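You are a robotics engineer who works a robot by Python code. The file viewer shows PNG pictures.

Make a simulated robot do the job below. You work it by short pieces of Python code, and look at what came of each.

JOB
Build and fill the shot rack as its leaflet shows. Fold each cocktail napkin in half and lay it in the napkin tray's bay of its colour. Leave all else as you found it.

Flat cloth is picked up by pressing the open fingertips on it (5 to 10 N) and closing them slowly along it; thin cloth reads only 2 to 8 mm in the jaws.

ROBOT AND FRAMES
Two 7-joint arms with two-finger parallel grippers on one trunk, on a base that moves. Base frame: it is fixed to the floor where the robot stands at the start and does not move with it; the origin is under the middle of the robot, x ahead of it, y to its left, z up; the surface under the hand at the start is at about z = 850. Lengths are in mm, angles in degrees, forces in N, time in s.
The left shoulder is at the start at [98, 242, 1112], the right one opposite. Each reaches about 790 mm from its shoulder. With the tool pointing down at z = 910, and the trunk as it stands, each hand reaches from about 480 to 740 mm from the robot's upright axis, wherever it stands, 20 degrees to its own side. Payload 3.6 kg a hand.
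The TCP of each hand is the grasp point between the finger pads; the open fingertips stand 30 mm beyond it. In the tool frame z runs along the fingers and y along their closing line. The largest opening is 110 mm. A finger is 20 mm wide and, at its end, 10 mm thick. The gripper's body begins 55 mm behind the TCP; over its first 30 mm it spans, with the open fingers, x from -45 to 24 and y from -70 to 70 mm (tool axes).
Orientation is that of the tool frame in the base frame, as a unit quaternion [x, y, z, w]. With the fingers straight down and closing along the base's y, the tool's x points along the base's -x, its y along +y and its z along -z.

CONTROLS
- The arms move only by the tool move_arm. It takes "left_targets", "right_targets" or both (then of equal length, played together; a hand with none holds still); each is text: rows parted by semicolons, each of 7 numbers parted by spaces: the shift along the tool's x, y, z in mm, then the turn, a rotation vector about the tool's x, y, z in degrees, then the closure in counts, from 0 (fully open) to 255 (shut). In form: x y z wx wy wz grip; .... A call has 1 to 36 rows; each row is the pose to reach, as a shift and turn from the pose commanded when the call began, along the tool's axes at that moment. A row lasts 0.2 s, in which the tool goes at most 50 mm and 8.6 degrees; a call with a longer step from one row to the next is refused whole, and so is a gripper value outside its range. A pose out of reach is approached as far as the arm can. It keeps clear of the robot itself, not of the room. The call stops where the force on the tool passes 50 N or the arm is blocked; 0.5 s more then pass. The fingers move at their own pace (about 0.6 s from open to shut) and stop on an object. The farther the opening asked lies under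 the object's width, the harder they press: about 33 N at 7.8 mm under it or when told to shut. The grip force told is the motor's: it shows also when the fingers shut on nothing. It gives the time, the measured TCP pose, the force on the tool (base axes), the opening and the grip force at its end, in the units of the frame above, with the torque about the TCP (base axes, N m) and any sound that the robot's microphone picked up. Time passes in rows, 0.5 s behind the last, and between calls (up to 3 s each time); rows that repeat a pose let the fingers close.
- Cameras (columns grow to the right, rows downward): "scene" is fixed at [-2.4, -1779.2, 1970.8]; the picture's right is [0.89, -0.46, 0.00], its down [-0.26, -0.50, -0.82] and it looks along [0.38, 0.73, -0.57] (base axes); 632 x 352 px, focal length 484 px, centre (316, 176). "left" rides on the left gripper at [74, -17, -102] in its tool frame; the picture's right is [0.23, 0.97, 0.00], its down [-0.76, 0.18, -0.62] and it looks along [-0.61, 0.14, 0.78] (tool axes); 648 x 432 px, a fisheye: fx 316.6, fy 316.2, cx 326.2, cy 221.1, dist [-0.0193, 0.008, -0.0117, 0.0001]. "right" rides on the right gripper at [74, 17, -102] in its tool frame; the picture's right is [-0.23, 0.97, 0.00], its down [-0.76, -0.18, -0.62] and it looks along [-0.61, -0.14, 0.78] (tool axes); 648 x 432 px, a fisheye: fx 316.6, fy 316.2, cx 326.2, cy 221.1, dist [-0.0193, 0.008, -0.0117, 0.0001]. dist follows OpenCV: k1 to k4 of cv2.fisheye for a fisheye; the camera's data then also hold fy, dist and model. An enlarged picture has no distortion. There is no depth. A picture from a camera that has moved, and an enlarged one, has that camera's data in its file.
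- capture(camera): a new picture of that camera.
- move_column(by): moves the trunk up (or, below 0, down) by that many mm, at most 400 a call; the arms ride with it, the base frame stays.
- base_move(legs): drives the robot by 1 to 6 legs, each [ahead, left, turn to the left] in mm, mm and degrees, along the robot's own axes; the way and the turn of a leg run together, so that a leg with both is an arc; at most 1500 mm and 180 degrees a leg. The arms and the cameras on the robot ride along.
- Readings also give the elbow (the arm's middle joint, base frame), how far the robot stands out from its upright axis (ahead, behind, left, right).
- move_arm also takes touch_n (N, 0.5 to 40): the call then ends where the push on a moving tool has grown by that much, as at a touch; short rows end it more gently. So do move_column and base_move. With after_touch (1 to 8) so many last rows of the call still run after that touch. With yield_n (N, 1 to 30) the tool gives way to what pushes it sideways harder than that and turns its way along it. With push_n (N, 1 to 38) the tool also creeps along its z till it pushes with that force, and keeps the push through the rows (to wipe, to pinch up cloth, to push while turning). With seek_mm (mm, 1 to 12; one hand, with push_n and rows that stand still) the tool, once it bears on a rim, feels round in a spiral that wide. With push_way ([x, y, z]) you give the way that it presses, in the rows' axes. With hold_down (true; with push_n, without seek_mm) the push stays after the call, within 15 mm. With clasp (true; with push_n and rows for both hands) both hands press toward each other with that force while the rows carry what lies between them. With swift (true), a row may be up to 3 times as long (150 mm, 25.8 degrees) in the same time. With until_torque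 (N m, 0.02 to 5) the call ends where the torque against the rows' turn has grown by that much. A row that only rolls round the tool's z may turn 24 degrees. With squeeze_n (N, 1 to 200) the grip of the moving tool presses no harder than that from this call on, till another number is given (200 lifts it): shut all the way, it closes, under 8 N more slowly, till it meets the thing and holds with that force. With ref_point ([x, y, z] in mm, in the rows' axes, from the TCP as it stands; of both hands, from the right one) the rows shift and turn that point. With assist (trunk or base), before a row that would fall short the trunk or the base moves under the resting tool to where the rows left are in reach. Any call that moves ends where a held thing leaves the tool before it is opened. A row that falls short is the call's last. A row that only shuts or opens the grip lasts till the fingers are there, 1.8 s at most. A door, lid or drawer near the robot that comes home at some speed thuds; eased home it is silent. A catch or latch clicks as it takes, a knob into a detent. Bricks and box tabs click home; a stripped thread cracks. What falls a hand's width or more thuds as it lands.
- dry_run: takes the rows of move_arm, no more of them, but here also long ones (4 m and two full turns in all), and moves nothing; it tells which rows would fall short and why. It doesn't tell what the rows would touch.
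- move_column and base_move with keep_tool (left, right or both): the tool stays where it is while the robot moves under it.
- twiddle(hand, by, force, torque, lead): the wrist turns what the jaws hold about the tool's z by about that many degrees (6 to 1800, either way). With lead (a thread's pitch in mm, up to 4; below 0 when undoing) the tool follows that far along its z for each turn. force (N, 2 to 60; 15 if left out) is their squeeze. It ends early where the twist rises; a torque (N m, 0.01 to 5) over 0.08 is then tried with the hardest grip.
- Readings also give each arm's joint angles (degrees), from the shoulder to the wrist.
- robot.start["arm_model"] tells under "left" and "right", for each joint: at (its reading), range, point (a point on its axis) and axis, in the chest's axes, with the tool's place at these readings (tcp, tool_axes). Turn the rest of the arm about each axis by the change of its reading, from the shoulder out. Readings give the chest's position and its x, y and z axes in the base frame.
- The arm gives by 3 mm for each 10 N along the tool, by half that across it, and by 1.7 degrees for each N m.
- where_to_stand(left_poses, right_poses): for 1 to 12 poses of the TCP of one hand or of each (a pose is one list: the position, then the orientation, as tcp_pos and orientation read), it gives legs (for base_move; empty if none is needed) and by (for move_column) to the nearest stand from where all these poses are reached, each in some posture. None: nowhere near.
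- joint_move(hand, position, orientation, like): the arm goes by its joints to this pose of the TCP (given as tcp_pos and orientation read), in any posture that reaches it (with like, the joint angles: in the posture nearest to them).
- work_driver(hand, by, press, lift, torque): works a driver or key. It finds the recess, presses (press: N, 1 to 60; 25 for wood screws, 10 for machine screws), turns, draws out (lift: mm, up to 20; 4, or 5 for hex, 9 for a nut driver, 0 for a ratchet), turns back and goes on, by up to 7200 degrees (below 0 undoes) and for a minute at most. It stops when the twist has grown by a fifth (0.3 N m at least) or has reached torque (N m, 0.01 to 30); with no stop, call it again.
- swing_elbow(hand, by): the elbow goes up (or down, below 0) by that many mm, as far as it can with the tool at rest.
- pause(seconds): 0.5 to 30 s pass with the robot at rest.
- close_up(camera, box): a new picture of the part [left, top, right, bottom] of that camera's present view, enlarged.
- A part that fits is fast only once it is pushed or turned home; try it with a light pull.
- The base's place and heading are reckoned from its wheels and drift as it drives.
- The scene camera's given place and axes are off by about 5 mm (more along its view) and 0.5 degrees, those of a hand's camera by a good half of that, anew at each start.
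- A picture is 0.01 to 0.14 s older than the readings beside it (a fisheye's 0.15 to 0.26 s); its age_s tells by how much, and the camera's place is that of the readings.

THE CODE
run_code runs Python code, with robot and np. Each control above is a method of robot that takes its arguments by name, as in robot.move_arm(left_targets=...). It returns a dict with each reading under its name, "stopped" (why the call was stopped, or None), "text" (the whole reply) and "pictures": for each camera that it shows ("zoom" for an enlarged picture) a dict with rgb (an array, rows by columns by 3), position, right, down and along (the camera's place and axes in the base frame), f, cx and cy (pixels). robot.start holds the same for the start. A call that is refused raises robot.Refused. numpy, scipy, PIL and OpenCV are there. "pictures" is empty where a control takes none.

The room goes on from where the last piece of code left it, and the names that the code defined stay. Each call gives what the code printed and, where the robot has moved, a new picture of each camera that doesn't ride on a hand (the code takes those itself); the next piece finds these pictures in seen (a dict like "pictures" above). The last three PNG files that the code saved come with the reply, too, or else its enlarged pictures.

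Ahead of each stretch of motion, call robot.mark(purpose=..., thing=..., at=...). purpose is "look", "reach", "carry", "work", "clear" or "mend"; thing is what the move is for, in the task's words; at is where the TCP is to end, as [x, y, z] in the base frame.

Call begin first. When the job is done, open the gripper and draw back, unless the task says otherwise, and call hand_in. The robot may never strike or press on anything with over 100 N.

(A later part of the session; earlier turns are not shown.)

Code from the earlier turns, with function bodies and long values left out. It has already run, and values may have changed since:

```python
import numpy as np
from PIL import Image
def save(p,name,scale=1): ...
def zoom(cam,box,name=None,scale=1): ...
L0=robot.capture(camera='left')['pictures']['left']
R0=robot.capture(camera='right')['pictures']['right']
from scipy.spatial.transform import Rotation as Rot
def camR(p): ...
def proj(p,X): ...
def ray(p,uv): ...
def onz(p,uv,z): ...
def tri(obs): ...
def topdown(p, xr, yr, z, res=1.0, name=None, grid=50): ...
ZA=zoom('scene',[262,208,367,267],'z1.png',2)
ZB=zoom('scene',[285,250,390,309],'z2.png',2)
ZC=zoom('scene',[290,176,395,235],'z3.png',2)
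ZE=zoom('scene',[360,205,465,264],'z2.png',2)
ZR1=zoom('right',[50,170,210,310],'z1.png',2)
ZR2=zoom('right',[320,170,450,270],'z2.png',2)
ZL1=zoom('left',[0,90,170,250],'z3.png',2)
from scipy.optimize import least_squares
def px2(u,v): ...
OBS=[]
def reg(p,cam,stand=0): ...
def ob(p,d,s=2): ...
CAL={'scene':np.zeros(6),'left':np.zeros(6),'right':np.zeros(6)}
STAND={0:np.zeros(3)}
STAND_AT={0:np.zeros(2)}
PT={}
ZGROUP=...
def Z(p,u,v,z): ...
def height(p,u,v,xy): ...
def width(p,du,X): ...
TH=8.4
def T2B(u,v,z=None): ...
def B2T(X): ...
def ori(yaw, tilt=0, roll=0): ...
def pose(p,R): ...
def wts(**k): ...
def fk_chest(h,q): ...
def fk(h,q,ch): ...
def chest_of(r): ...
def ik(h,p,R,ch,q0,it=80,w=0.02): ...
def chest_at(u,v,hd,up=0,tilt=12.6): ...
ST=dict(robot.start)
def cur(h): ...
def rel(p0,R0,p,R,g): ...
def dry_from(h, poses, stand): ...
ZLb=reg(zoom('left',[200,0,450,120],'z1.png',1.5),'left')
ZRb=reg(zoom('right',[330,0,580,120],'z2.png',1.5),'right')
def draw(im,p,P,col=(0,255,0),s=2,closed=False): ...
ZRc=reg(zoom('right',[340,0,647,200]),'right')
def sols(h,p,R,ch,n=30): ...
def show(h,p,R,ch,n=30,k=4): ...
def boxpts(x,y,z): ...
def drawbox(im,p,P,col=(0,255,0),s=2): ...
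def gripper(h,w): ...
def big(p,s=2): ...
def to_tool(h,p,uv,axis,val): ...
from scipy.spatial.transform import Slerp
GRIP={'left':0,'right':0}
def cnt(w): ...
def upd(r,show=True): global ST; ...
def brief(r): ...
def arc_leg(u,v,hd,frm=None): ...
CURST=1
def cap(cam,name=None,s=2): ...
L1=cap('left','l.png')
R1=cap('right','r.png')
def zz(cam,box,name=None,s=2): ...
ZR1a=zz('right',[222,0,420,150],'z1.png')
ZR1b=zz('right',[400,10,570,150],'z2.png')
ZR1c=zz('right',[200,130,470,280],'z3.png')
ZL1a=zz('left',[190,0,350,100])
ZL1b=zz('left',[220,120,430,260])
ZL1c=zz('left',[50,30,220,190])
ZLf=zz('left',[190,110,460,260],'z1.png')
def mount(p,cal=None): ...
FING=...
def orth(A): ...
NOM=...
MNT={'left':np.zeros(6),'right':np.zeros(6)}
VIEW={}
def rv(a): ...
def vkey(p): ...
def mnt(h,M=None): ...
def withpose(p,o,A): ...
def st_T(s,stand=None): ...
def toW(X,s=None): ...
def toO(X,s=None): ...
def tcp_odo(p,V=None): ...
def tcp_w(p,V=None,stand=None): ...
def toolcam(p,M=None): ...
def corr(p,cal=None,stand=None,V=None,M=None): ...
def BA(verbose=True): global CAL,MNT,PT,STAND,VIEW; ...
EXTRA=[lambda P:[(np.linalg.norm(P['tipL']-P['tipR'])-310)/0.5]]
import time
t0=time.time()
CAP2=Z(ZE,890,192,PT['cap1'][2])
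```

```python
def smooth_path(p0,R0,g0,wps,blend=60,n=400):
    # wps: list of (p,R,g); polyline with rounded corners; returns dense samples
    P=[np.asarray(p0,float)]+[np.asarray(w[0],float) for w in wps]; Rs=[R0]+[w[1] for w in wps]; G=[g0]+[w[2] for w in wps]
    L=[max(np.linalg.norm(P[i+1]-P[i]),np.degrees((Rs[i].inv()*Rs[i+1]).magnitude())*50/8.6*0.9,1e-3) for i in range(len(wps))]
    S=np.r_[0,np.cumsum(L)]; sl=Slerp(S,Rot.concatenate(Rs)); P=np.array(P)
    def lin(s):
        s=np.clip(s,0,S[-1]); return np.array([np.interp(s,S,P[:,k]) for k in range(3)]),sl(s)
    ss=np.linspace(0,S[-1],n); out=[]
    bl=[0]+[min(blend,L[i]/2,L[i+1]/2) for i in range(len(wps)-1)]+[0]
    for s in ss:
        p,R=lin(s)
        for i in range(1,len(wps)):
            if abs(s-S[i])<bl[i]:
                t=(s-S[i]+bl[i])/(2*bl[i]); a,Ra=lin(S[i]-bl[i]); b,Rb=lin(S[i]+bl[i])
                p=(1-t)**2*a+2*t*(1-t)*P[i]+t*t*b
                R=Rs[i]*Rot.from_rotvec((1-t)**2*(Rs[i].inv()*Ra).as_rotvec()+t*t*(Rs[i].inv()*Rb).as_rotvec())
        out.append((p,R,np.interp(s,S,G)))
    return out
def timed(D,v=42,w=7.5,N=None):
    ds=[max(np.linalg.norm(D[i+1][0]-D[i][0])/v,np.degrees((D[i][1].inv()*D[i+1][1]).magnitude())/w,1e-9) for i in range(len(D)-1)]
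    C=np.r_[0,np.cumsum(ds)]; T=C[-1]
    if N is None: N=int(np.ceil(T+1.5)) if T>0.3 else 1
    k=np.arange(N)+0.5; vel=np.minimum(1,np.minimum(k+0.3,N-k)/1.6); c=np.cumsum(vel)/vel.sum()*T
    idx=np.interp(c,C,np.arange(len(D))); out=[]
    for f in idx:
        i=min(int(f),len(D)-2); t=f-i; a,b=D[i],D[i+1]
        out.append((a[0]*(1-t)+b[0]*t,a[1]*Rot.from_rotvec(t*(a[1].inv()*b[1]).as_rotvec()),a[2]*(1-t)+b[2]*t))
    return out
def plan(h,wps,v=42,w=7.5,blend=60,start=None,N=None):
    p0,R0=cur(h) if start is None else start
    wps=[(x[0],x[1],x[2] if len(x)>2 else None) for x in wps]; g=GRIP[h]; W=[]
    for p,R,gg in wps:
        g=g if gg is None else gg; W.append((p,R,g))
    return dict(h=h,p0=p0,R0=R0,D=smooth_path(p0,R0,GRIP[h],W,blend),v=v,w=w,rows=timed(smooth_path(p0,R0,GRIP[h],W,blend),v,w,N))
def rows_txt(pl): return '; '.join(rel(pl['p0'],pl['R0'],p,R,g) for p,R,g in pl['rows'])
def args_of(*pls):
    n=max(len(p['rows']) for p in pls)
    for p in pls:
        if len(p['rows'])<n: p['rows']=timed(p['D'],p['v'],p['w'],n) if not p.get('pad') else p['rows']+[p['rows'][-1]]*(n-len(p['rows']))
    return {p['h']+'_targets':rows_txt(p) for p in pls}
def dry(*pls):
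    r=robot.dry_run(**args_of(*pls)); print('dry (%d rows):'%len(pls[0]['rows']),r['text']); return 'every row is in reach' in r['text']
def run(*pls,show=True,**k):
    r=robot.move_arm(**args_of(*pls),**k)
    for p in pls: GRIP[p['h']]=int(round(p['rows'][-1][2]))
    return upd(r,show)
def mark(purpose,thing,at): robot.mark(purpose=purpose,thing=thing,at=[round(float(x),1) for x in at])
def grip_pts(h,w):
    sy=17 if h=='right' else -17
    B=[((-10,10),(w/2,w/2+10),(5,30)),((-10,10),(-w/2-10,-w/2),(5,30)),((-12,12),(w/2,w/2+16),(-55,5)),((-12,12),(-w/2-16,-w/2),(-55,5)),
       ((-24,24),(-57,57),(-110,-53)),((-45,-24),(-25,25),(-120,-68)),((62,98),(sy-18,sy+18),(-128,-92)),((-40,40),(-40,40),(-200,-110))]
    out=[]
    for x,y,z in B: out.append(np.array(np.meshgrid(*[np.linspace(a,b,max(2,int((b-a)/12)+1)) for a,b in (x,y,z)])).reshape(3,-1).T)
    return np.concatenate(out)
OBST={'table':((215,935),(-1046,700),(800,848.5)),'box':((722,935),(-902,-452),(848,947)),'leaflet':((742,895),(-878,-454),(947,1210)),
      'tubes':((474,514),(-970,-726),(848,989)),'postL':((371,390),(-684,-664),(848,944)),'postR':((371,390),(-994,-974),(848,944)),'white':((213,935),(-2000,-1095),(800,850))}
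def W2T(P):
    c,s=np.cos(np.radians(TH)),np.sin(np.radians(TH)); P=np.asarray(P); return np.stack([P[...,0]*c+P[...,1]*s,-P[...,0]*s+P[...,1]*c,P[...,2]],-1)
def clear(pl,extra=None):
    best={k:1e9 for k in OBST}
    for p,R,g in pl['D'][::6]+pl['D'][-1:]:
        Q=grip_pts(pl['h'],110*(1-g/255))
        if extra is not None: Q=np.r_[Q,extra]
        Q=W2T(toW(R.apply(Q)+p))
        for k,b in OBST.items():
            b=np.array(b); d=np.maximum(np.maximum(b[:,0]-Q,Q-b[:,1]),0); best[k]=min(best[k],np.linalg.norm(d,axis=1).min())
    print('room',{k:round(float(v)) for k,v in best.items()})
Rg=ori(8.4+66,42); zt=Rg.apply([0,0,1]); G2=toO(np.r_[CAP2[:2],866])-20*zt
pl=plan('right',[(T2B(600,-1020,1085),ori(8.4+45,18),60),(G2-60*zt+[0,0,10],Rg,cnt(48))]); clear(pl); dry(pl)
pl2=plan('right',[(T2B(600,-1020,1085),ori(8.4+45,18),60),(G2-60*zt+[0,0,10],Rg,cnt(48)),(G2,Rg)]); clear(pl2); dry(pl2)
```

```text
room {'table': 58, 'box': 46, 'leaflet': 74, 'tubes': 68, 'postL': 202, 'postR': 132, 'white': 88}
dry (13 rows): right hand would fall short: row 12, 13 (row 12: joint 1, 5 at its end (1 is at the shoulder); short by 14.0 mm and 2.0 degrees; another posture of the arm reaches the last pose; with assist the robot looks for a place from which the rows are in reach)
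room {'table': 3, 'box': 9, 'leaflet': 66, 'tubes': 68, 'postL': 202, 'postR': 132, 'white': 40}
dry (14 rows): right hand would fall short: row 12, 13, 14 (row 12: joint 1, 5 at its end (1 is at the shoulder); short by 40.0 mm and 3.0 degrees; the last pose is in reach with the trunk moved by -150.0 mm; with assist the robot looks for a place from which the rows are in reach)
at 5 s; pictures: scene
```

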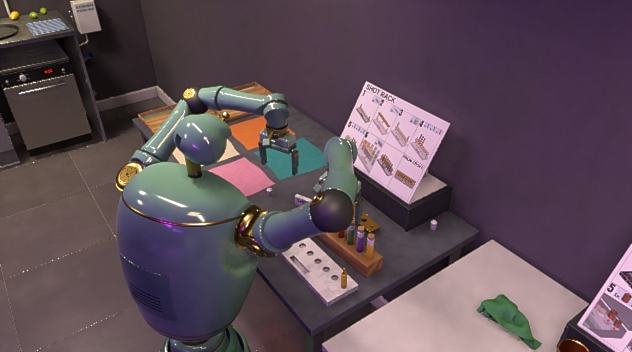

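```python
for a,T in [(66,42),(60,42),(60,48),(66,50),(56,45)]:
  for wp,wa,wt in [((560,-1100,1090),a,0.6),((600,-1060,1085),a-10,0.9)]:
    Rg=ori(8.4+a,T); zt=Rg.apply([0,0,1]); G2=toO(np.r_[CAP2[:2],866.5])-20*zt
    pl2=plan('right',[(T2B(*wp),ori(8.4+wa,T*wt),60),(G2-50*zt+[0,0,10],Rg,cnt(46)),(G2,Rg)]); print(a,T,wp,end=' '); dry(pl2)
ch=chest_of(ST); print(B2T(fk('right',ST['right_joint angles'],ch)[2][1]))
Rg=ori(8.4+62,45); zt=Rg.apply([0,0,1]); G2=toO(np.r_[CAP2[:2],866.5])-20*zt
show('right',G2,Rg,ch,40,14)
```

```text
66 42 (560, -1100, 1090) dry (17 rows): right hand would fall short: row 16, 17 (row 16: the arm is stretched; short by 13.0 mm and 0.0 degrees; the last pose is in reach with the trunk moved by -150.0 mm; with assist the robot looks for a place from which the rows are in reach)
66 42 (600, -1060, 1085) dry (16 rows): right hand would fall short: row 15, 16 (row 15: the arm is stretched; short by 13.0 mm and 0.0 degrees; the last pose is in reach with the trunk moved by -150.0 mm; with assist the robot looks for a place from which the rows are in reach)
60 42 (560, -1100, 1090) dry (16 rows): every row is in reach
60 42 (600, -1060, 1085) dry (15 rows): every row is in reach
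60 48 (560, -1100, 1090) dry (16 rows): every row is in reach
60 48 (600, -1060, 1085) dry (16 rows): every row is in reach
66 50 (560, -1100, 1090) dry (17 rows): right hand would fall short: row 16, 17 (row 16: the arm is stretched; short by 19.0 mm and 0.0 degrees; the last pose is in reach with the trunk moved by -150.0 mm; with assist the robot looks for a place from which the rows are in reach)
66 50 (600, -1060, 1085) dry (16 rows): right hand would fall short: row 15, 16 (row 15: the arm is stretched; short by 15.0 mm and 0.0 degrees; the last pose is in reach with the trunk moved by -150.0 mm; with assist the robot looks for a place from which the rows are in reach)
56 45 (560, -1100, 1090) dry (16 rows): every row is in reach
56 45 (600, -1060, 1085) dry (15 rows): every row is in reach
[ 184.7 -887.2 1111.9]
    [  75.   38.   18.   25.   76. -103.  -48.] elbow T [ 472. -979. 1026.]
    [ 76.  47. -26.  25. 114. -91. -49.] elbow T [  466. -1003.  1036.]
    [ 77.  48. -32.  25. 119. -90. -50.] elbow T [  465. -1006.  1039.]
    [  76.   37.   24.   25.   71. -104.  -49.] elbow T [ 473. -975. 1027.]
    [  79.   33.   43.   25.   51. -107.  -51.] elbow T [ 478. -963. 1031.]
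    [  86.   29.   75.   25.   16. -107.  -59.] elbow T [ 485. -949. 1047.]
    [  79.   33.   42.   25.   52. -107.  -51.] elbow T [ 477. -964. 1030.]
    [ 89.  29.  84.  24. 118. 106.  51.] elbow T [ 486. -948. 1053.]
    [ 88.  29.  81.  24. 121. 106.  51.] elbow T [ 486. -949. 1051.]
    [ 98.  31. 121.  24.  81.  96.  49.] elbow T [ 489. -952. 1078.]
    [  75.   45.  -13.   24. -134.   95.   75.] elbow T [ 467. -997. 1032.]
    [  78.   49.  -39.   24. -108.   88.   78.] elbow T [  466. -1007.  1042.]
    [  96.   52. -112.   24.  -41.   76.   74.] elbow T [  470. -1011.  1077.]
    [  76.   46.  -22.   24. -125.   93.   76.] elbow T [  467. -1001.  1035.]
at 5 s; pictures: scene
```

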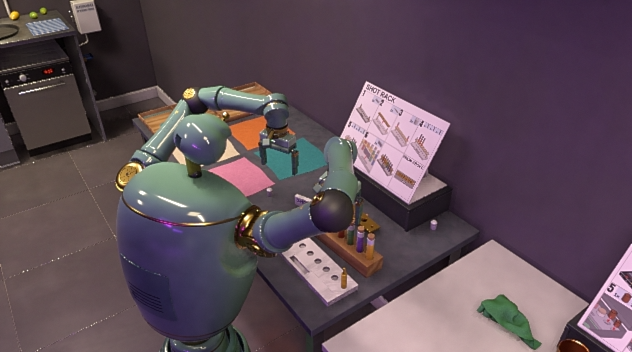

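```python
Rg=ori(8.4+57,38); zt=Rg.apply([0,0,1]); G2=toO(np.r_[CAP2[:2],867])-20*zt
pl=plan('right',[(T2B(585,-1100,1075),ori(8.4+55,26),cnt(70))]); clear(pl)
pl2=plan('right',[(T2B(585,-1100,1075),ori(8.4+55,26),60),(G2-50*zt+[0,0,10],Rg,cnt(42)),(G2,Rg)]); clear(pl2)
if dry(pl) and dry(pl2):
    mark('reach','far cap of the shot rack',G2)
    r=run(pl); print('elbow',B2T(r['right_elbow']),r['chest position'])
    R2=cap('right','r.png')
```

```text
room {'table': 197, 'box': 239, 'leaflet': 239, 'tubes': 67, 'postL': 202, 'postR': 132, 'white': 194}
room {'table': 4, 'box': 7, 'leaflet': 52, 'tubes': 67, 'postL': 202, 'postR': 132, 'white': 56}
dry (8 rows): every row is in reach
dry (16 rows): every row is in reach
t 8.1 stopped None
 left T[ 399.3 -609.8 1117.7] yaw 24.0 tilt -0.1 roll 0.1 F[-0.7 -0.3  0.8] w 109.9 gf 0.1 q [ 136    0  -90   85  -94  113 -131]
 right T[  586.4 -1099.8  1072.5] yaw 55.3 tilt 25.8 roll -0.3 F[ 0.8 -0.2 -0.7] w 70.3 gf 0.1 q [  73  107  -46   89  149 -105  -10]
 right joints allow a turn about the tool's z of: [200.0, -170.0]
elbow [  260.2 -1187.2  1166.1] [167.6, -656.8, 1116.1]
at 8 s; pictures: scene, r.png
```

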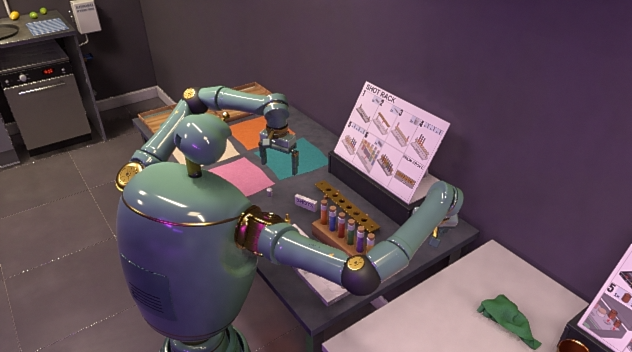

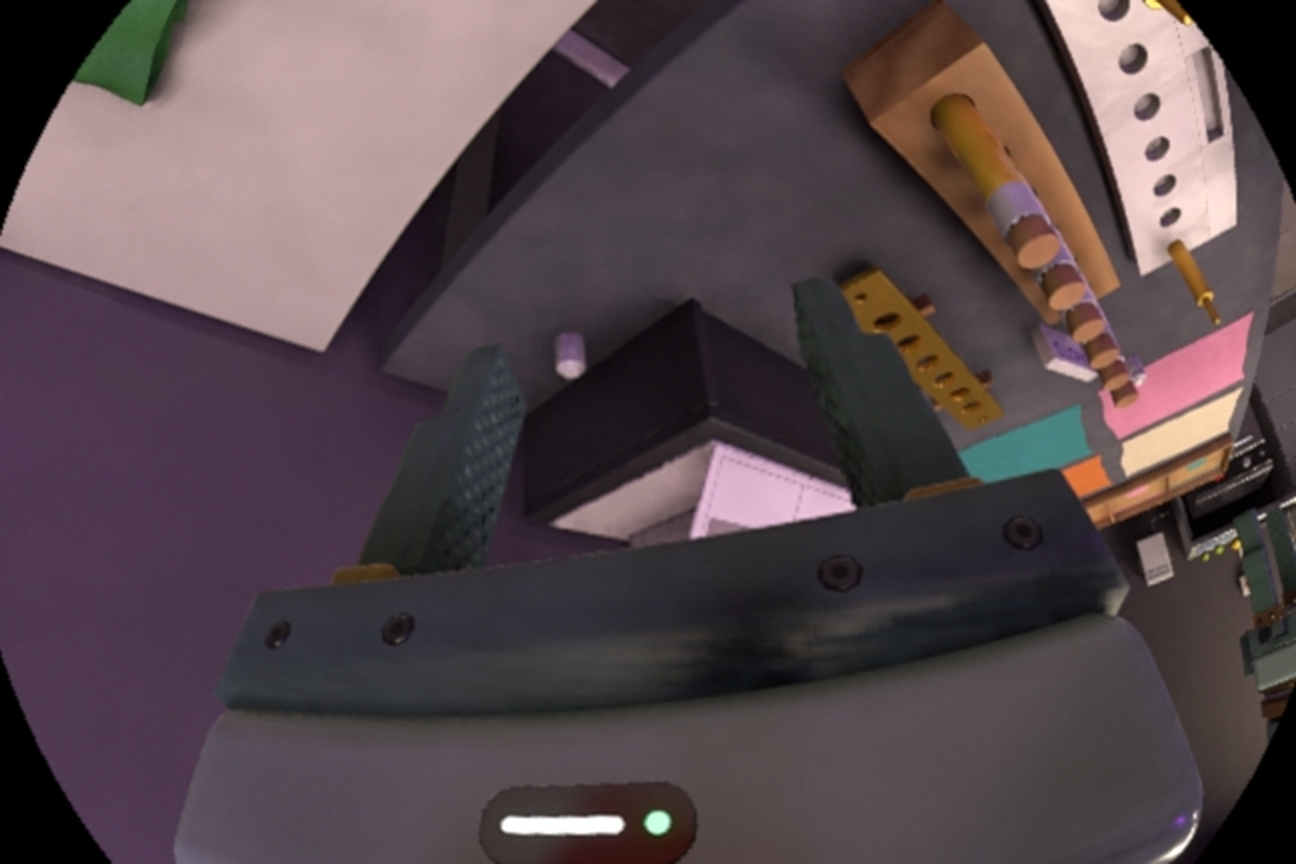

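```python
ZR2a=zz('right',[250,120,380,230],'z1.png'); ZR2b=zz('right',[410,0,630,220],'z2.png')
```

```text
at 8 s; pictures: z1.png, z2.png
```

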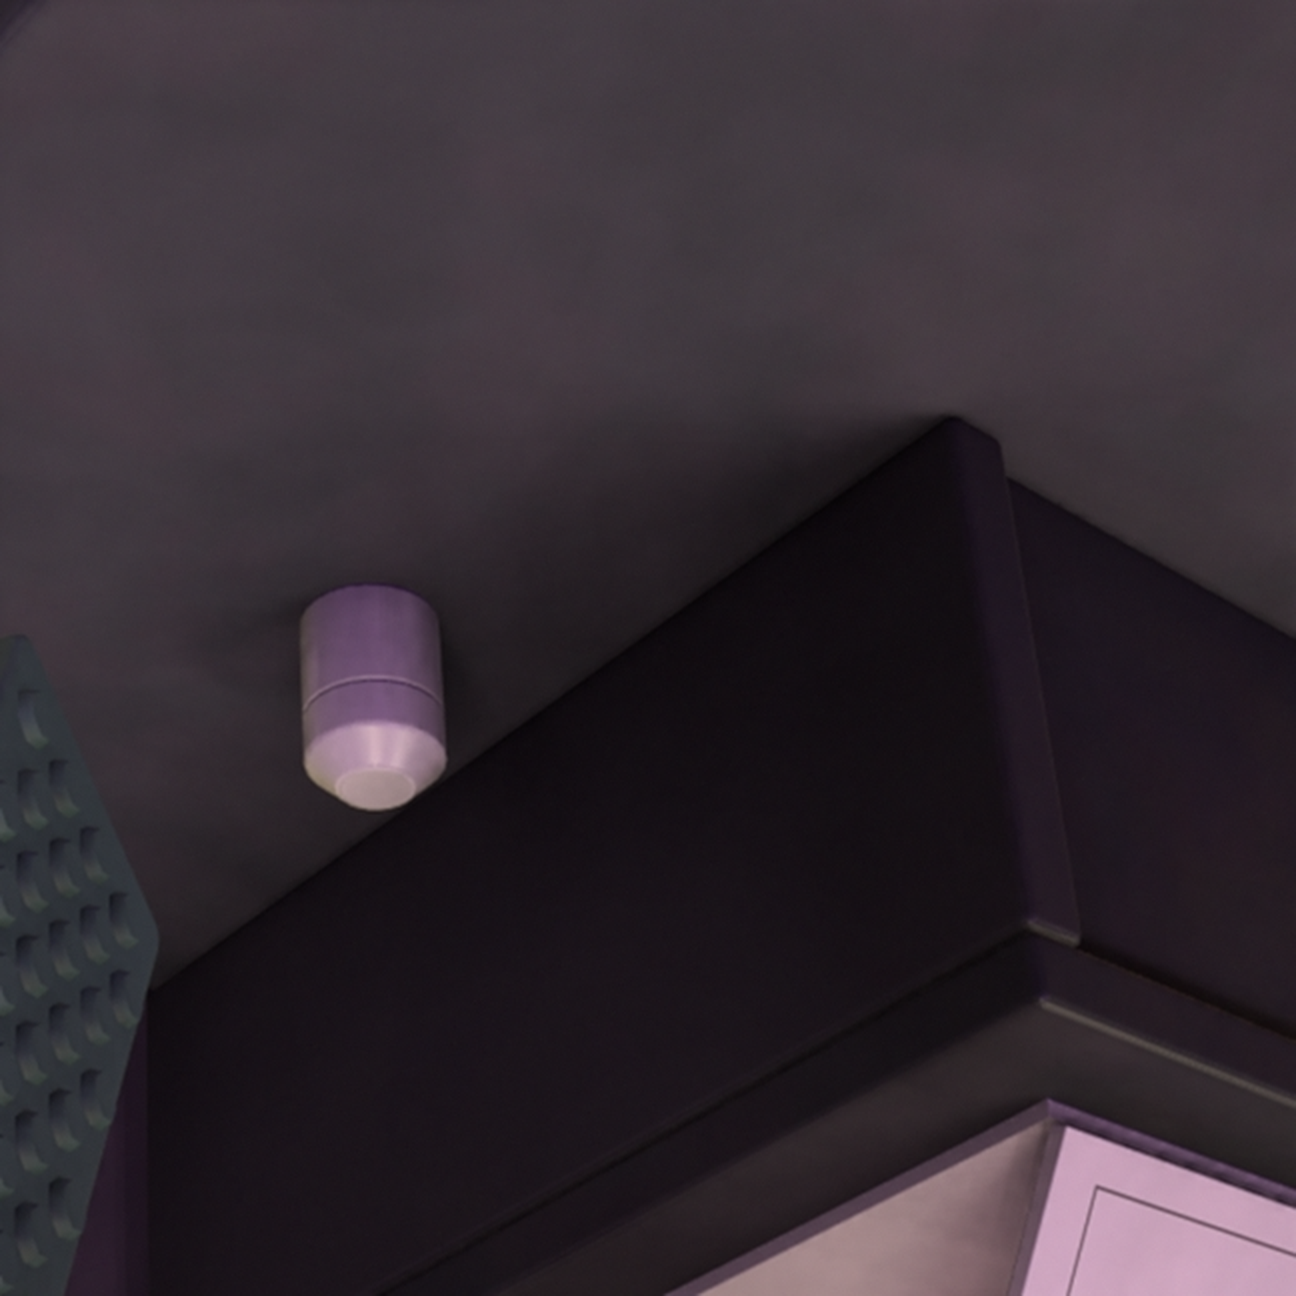

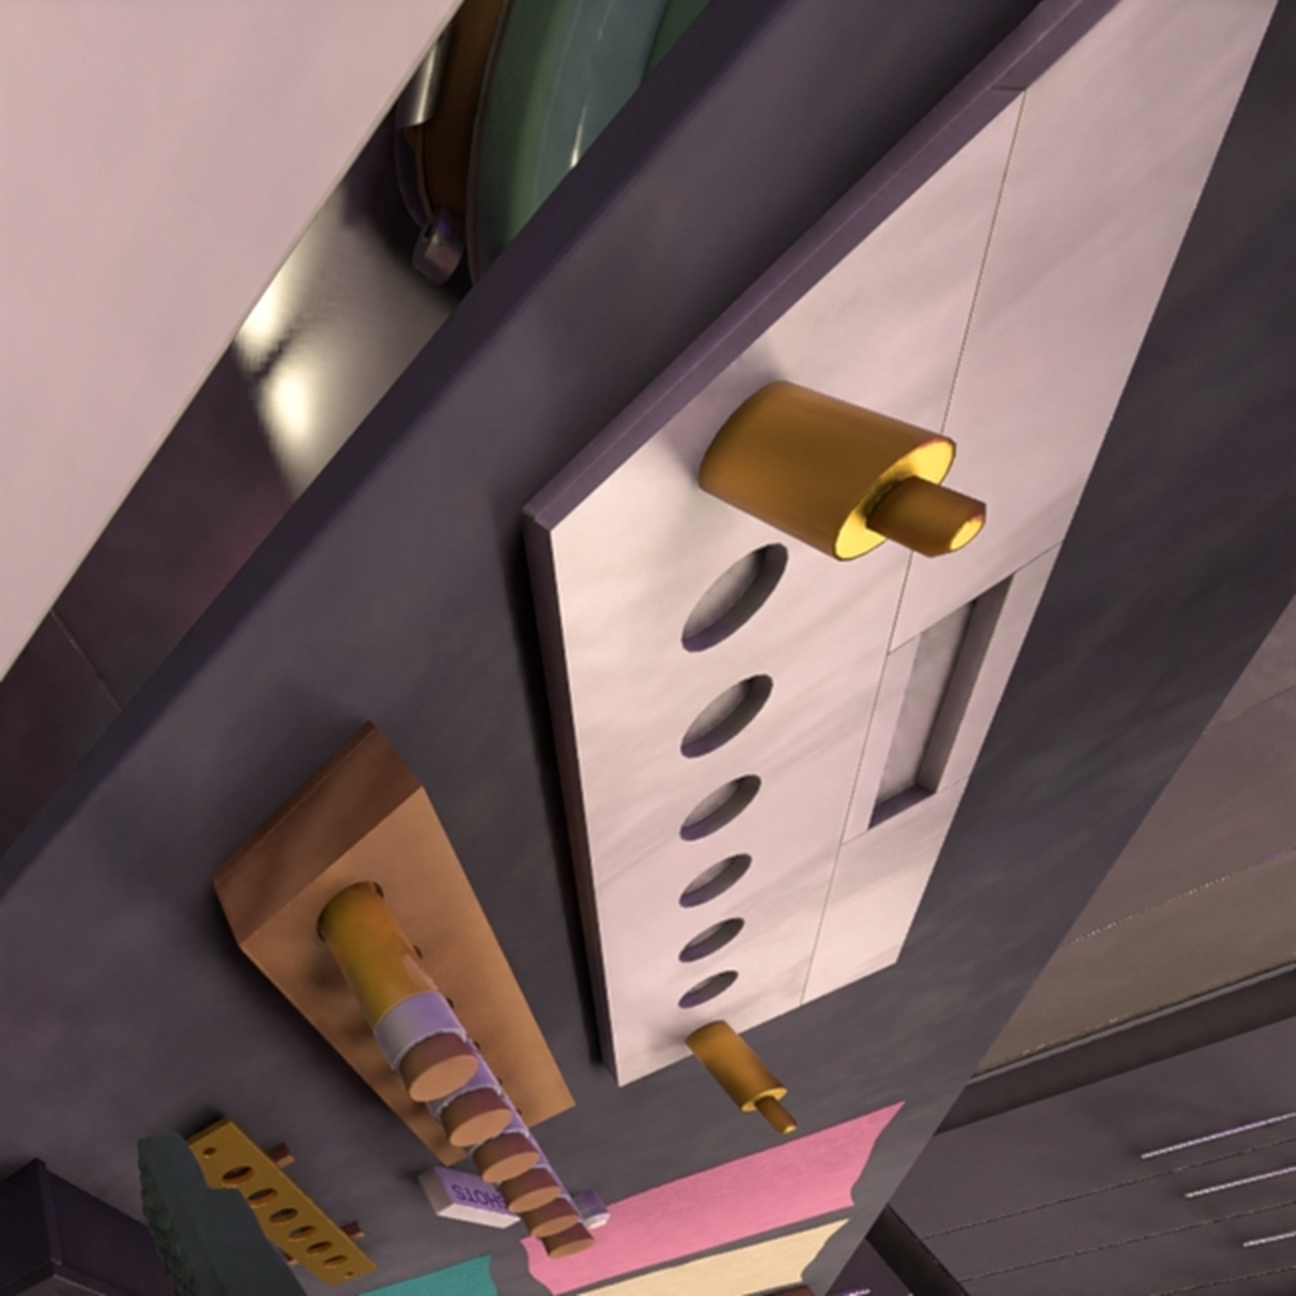

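```python
ob(ZR2a,dict(cap2=(376,788))); ob(ZE,dict(cap2=(890,192)))
ob(ZR2b,dict(bFR=(551,530),bFL=(619,1087),bNL=(896,963),tipR=(966,532),tipL=(790,1129),kNR=(422,787),kNL=(575,1105),cY=(444,1079),plR=(209,1152),sNL=(937,793),sFL=(868,830),pinkNR=(906,1100)))
ZGROUP['cap']=['cap1','cap2']
BA()
CAP2=PT['cap2']; print(B2T(CAP2),B2T(toO(CAP2)),'box',B2T(Z(ZR2a,940,424,848)),B2T(Z(ZR2a,150,992,848)), 'table z',np.mean([PT[k][2] for k in ZGROUP['nap'] if k in PT]),PT['h1'][2])
Rg=ori(8.4+58,38); zt=Rg.apply([0,0,1]); G2=toO(CAP2+[0,0,-10.5])-20*zt
pl=plan('right',[(G2-45*zt+[0,0,5],Rg,cnt(42))]); clear(pl)
pl2=plan('right',[(G2-45*zt+[0,0,5],Rg,cnt(42)),(G2,Rg)]); clear(pl2)
if dry(pl) and dry(pl2):
    r=run(pl); print('elbow',B2T(r['right_elbow']),r['chest position'],B2T(G2-45*zt+[0,0,5]))
    R3=cap('right','r.png'); ZS3=zz('scene',[380,190,485,249],'z1.png')
```

```text
{'scene': array([ 0.26,  4.68, -2.74, -0.17, -0.5 ,  0.14]), 'left': array([-1.11,  3.05, -0.57,  0.02, -0.  ,  0.01]), 'right': array([-0.4 , -1.39, -0.06,  0.  , -0.04, -0.07])} 
mount {'left': array([-2.97, -0.94, -1.63,  0.07, -0.02, -0.01]), 'right': array([-0.73,  0.56,  0.8 ,  0.07,  0.12, -0.03])} 9.530236145181346 
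 {0: array([0., 0., 0.]), 1: array([-1.28, -4.34,  0.12])} cost 56.2
[array([-0.45,  0.51, -0.59, -0.04,  0.01, -0.13]), array([ 1.07,  0.49, -0.38, -0.06,  0.  ,  0.02]), array([-0.09, -0.98,  0.83,  0.04,  0.06,  0.07]), array([-0.81, -0.04, -0.32,  0.04,  0.01,  0.02])]
[(1.5, 'scene', 'cO'), (1.4, 'scene', 'sNL'), (1.3, 'scene', 'sFR'), (1.3, 'right', 'orNR'), (1.2, 'scene', 'bNL'), (1.1, 'scene', 'sNR'), (1.1, 'right', 'sNL'), (1.1, 'left', 'cO')]
[ 818.2 -938.   876.9] [ 819.6 -935.7  876.9] box [ 726.7 -901.7  848. ] [ 935.8 -902.3  848. ] table z 847.3508535125093 866.4094757967963
room {'table': 44, 'box': 31, 'leaflet': 67, 'tubes': 113, 'postL': 418, 'postR': 204, 'white': 85}
room {'table': 4, 'box': 8, 'leaflet': 53, 'tubes': 113, 'postL': 417, 'postR': 204, 'white': 55}
dry (9 rows): every row is in reach
dry (10 rows): every row is in reach
t 10.6 stopped None
 left T[ 399.5 -609.6 1117.6] yaw 24.0 tilt -0.1 roll 0.1 F[-0.1 -0.3  0.3] w 109.9 gf 0.1 q [ 136    0  -90   85  -94  113 -131]
 right T[ 798.9 -971.2  926.4] yaw 57.7 tilt 38.1 roll 0.6 F[ 0.  -0.1  0.2] w 41.5 gf 0.1 q [ 80  58 -46  40 123 -91 -33]
 right joints allow a turn about the tool's z of: [210.0, -140.0]
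elbow [  450.3 -1045.4  1061. ] [167.7, -656.7, 1116.2] [ 798.4 -969.6  922.7]
at 11 s; pictures: scene, r.png, z1.png
```

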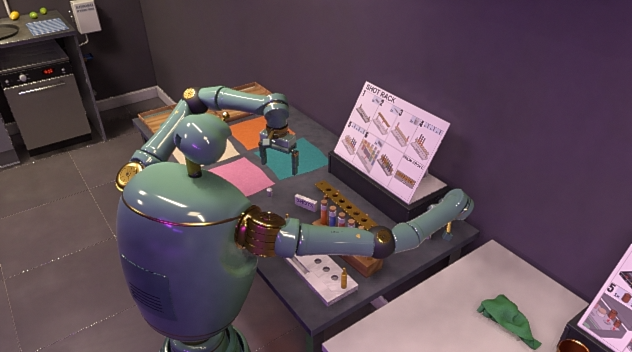

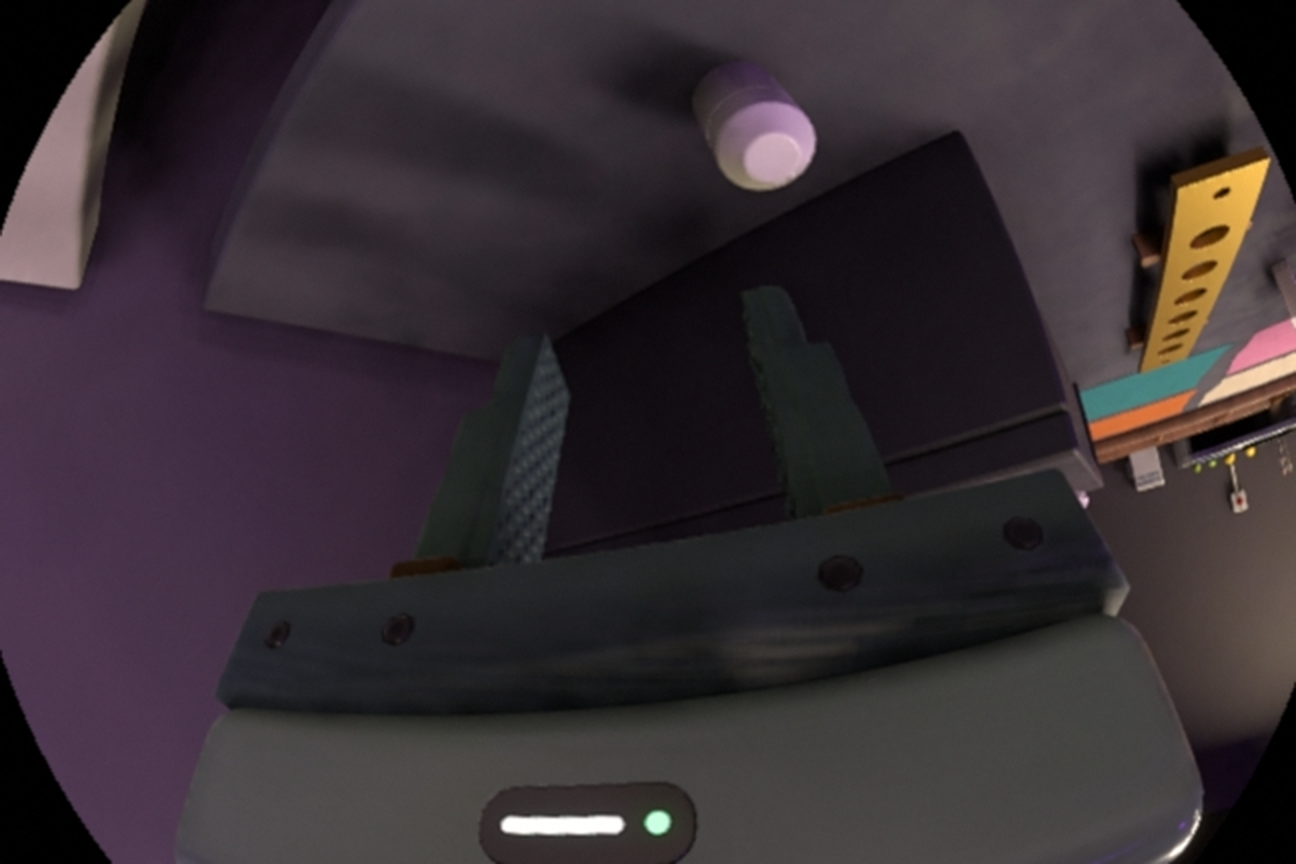

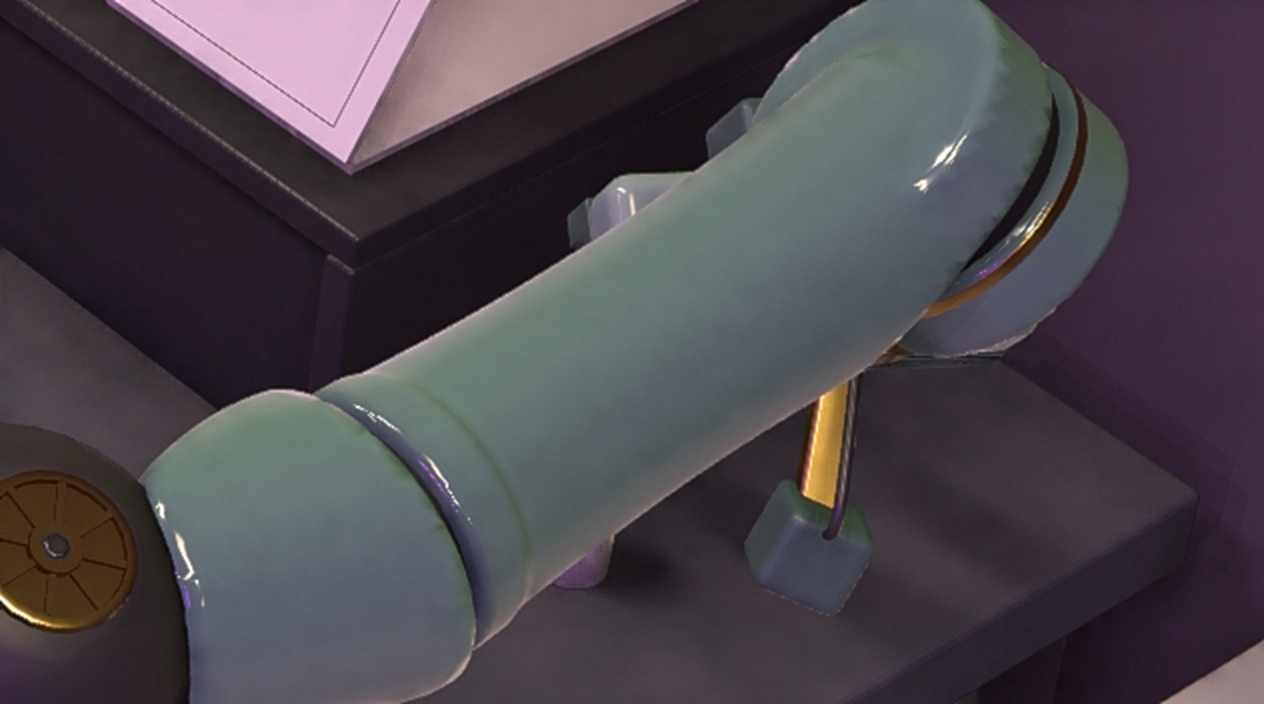

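```python
ZR3a=zz('right',[330,15,440,125],'z1.png'); ZR3b=zz('right',[560,60,645,190],'z2.png')
ch=chest_of(ST); q,e=ik('right',G2,Rg,ch,ST['right_joint angles']); pts=fk('right',q,ch)[2]; print(q,B2T(pts[3]),B2T(pts[5]))
seg=np.linspace(pts[3],pts[5],50); print(np.linalg.norm(seg-toO(PT['cY']),axis=1).min())
```

```text
[ 79.2  50.8 -46.6  31.5 119.9 -84.9 -40.2] [  463.6 -1014.2  1045.9] [  751.  -1045.3  1031.9]
84.22034875858846
at 11 s; pictures: z1.png, z2.png
```

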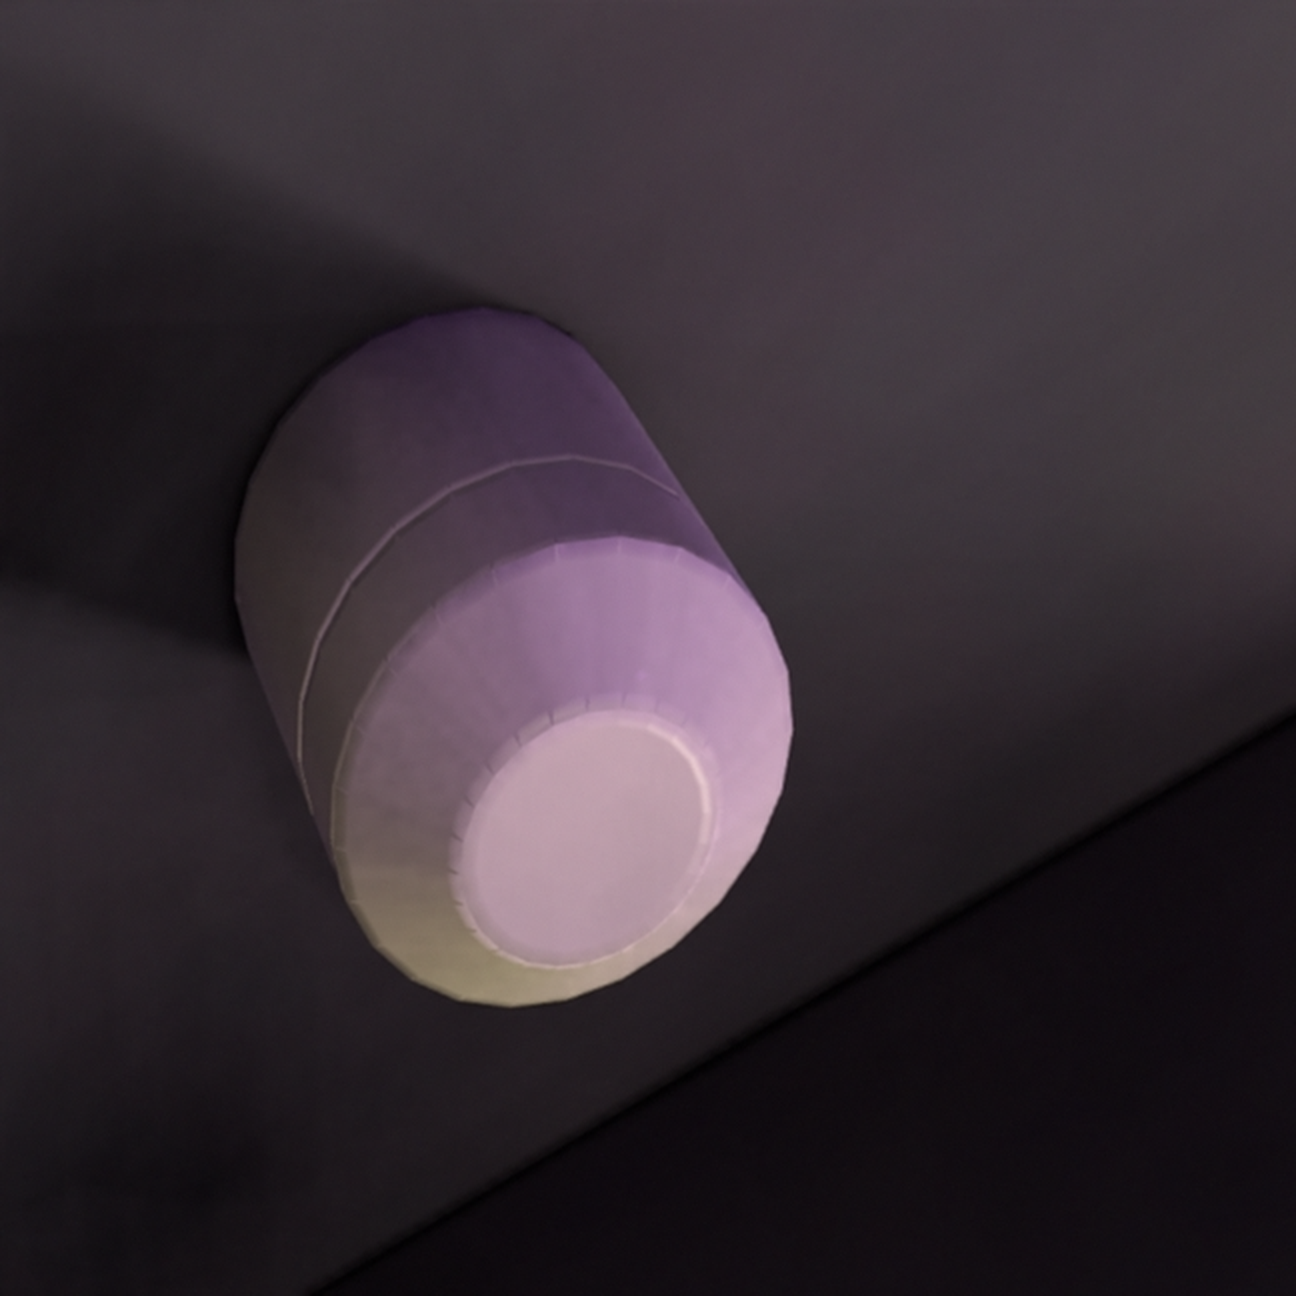

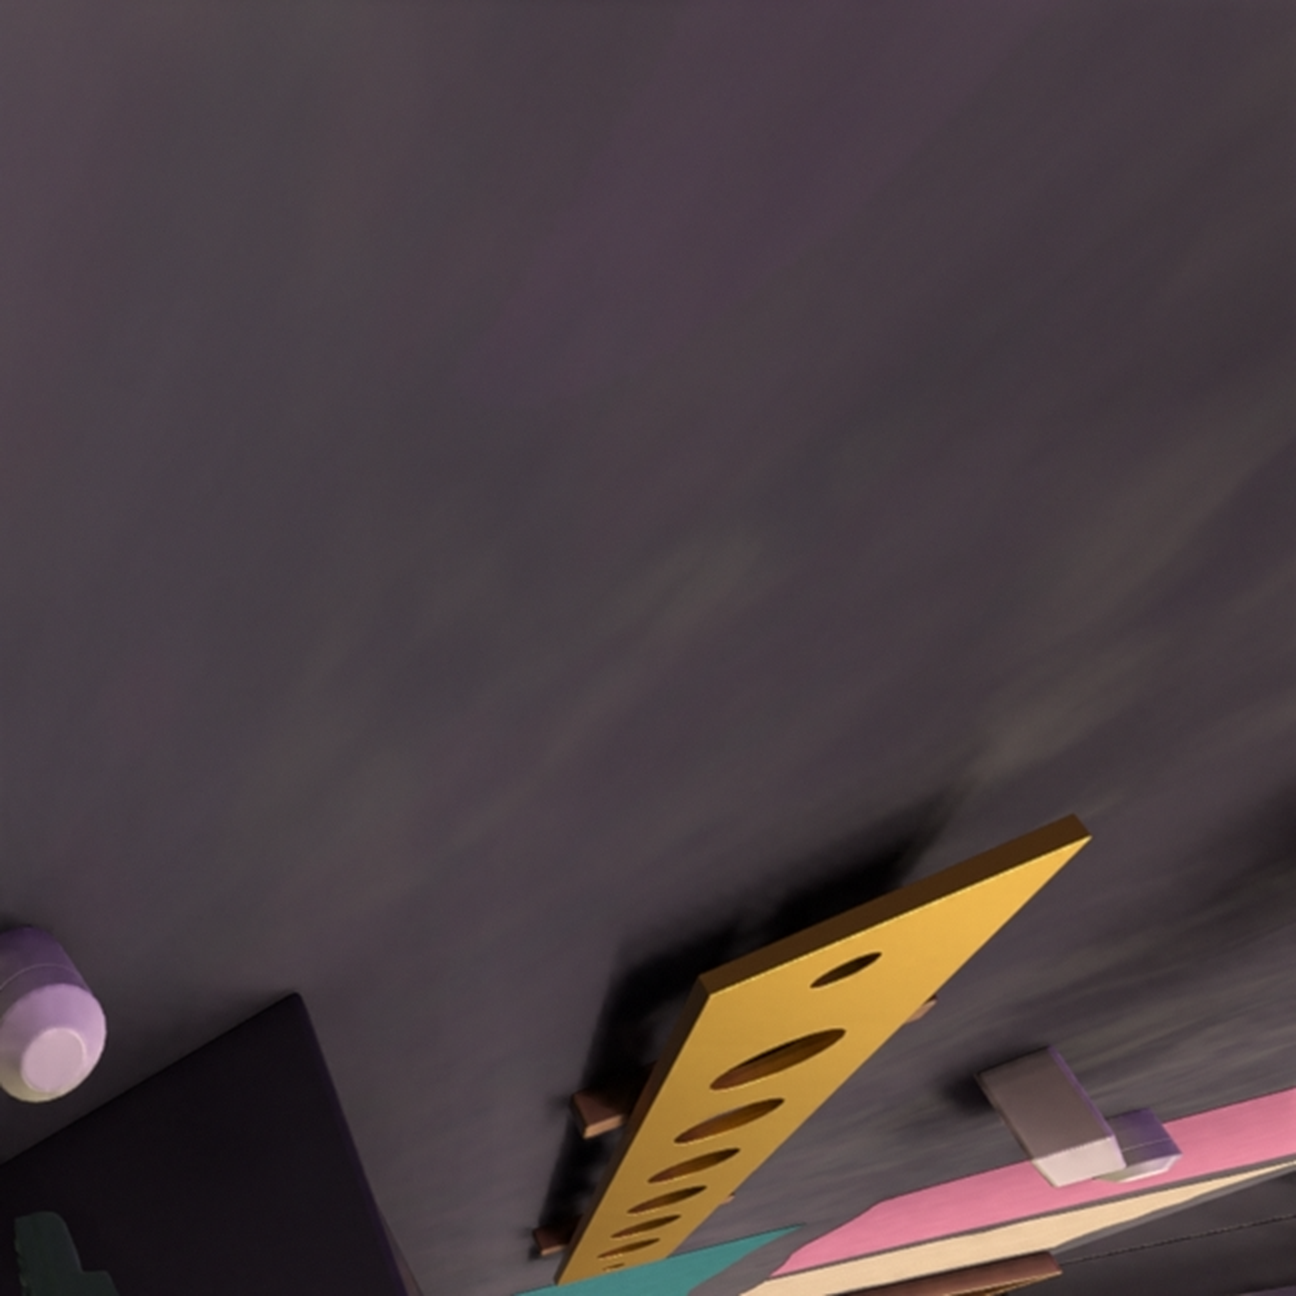

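```python
q=np.array([73,107,-46,89,149,-105,-10.])
for p,R,g in pl['D'][::10]+pl['D'][-1:]: q,e=ik('right',p,R,ch,q)
print('model',q,B2T(fk('right',q,ch)[2][3]),'real',ST['right_joint angles'],B2T(ST['right_elbow']))
def pnp(p,extra=None,verbose=True):
    # refine one hand view against the fixed map
    k=vkey(p); O=[(pp,n,uv) for pp,n,uv in OBS if pp['cam']!='scene' and vkey(pp)==k and n in PT]
    def res(v):
        V={k:v}; r=[(proj(corr(pp,V=V),PT[n])-uv)/(0.6+0.1*pp['f']/np.linalg.norm(PT[n]-pp['position'])) for pp,n,uv in O]
        r.append(v/[.8,.8,.8,.12,.12,.12])
        t,R=tcp_odo(p,V); o,A=mnt(p['cam']); c=CAL[p['cam']]; G=camR(p)
        r.append((np.asarray(p['position'])+c[:3]@G-(t+R@o))/0.75)
        r.append(np.degrees(Rot.from_matrix((G.T@rv(c[3:]))@(A@R.T)).as_rotvec())/0.12)
        return np.concatenate(r)
    s=least_squares(res,np.zeros(6),loss='soft_l1',f_scale=2); VIEW[k]=s.x
    if verbose:
        with np.printoptions(precision=2): print('view',s.x,[(n,round(float(np.linalg.norm(proj(corr(pp),PT[n])-uv)),1)) for pp,n,uv in O])
def true_pose(p):
    t,R=tcp_w(p); return t,Rot.from_matrix(R)
ob(ZR3a,dict(cap2=(585,841))); ob(ZR3b,dict(plR=(846,970),p6=(778,1060),p5=(729,1121),tealNR=(806,1226)))
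pnp(ZR3a)
t,R=true_pose(ZR3a); print(B2T(t),R.inv().apply(PT['cap2']-t))
im=big(ZR3a)
def circ(c,r,n=40,R=None):
    a=np.linspace(0,2*np.pi,n); P=np.c_[r*np.cos(a),r*np.sin(a),0*a]
    return np.asarray(c)+(P if R is None else R.apply(P))
for dz,r_ in [(0,6),(-5.5,11),(-14,11),(-30,11)]: draw(im,ZR3a,circ(PT['cap2']+[0,0,dz],r_))
Image.fromarray(im).save('z1.png')
```

```text
model [ 79.4  58.2 -47.5  41.3 123.6 -88.9 -33.6] [  448.  -1048.8  1058.2] real [80.0, 57.7, -46.3, 39.9, 123.3, -90.7, -33.2] [  450.3 -1045.4  1061. ]
view [  8.57 -16.21   7.07  -0.25  -0.33   0.02] [('cap2', 329.9), ('plR', 0.8), ('p6', 1.4), ('p5', 2.5), ('tealNR', 1.8)]
[ 803.7 -990.9  933.5] [-6.6 15.5 76.9]
at 11 s; pictures: z1.png
```

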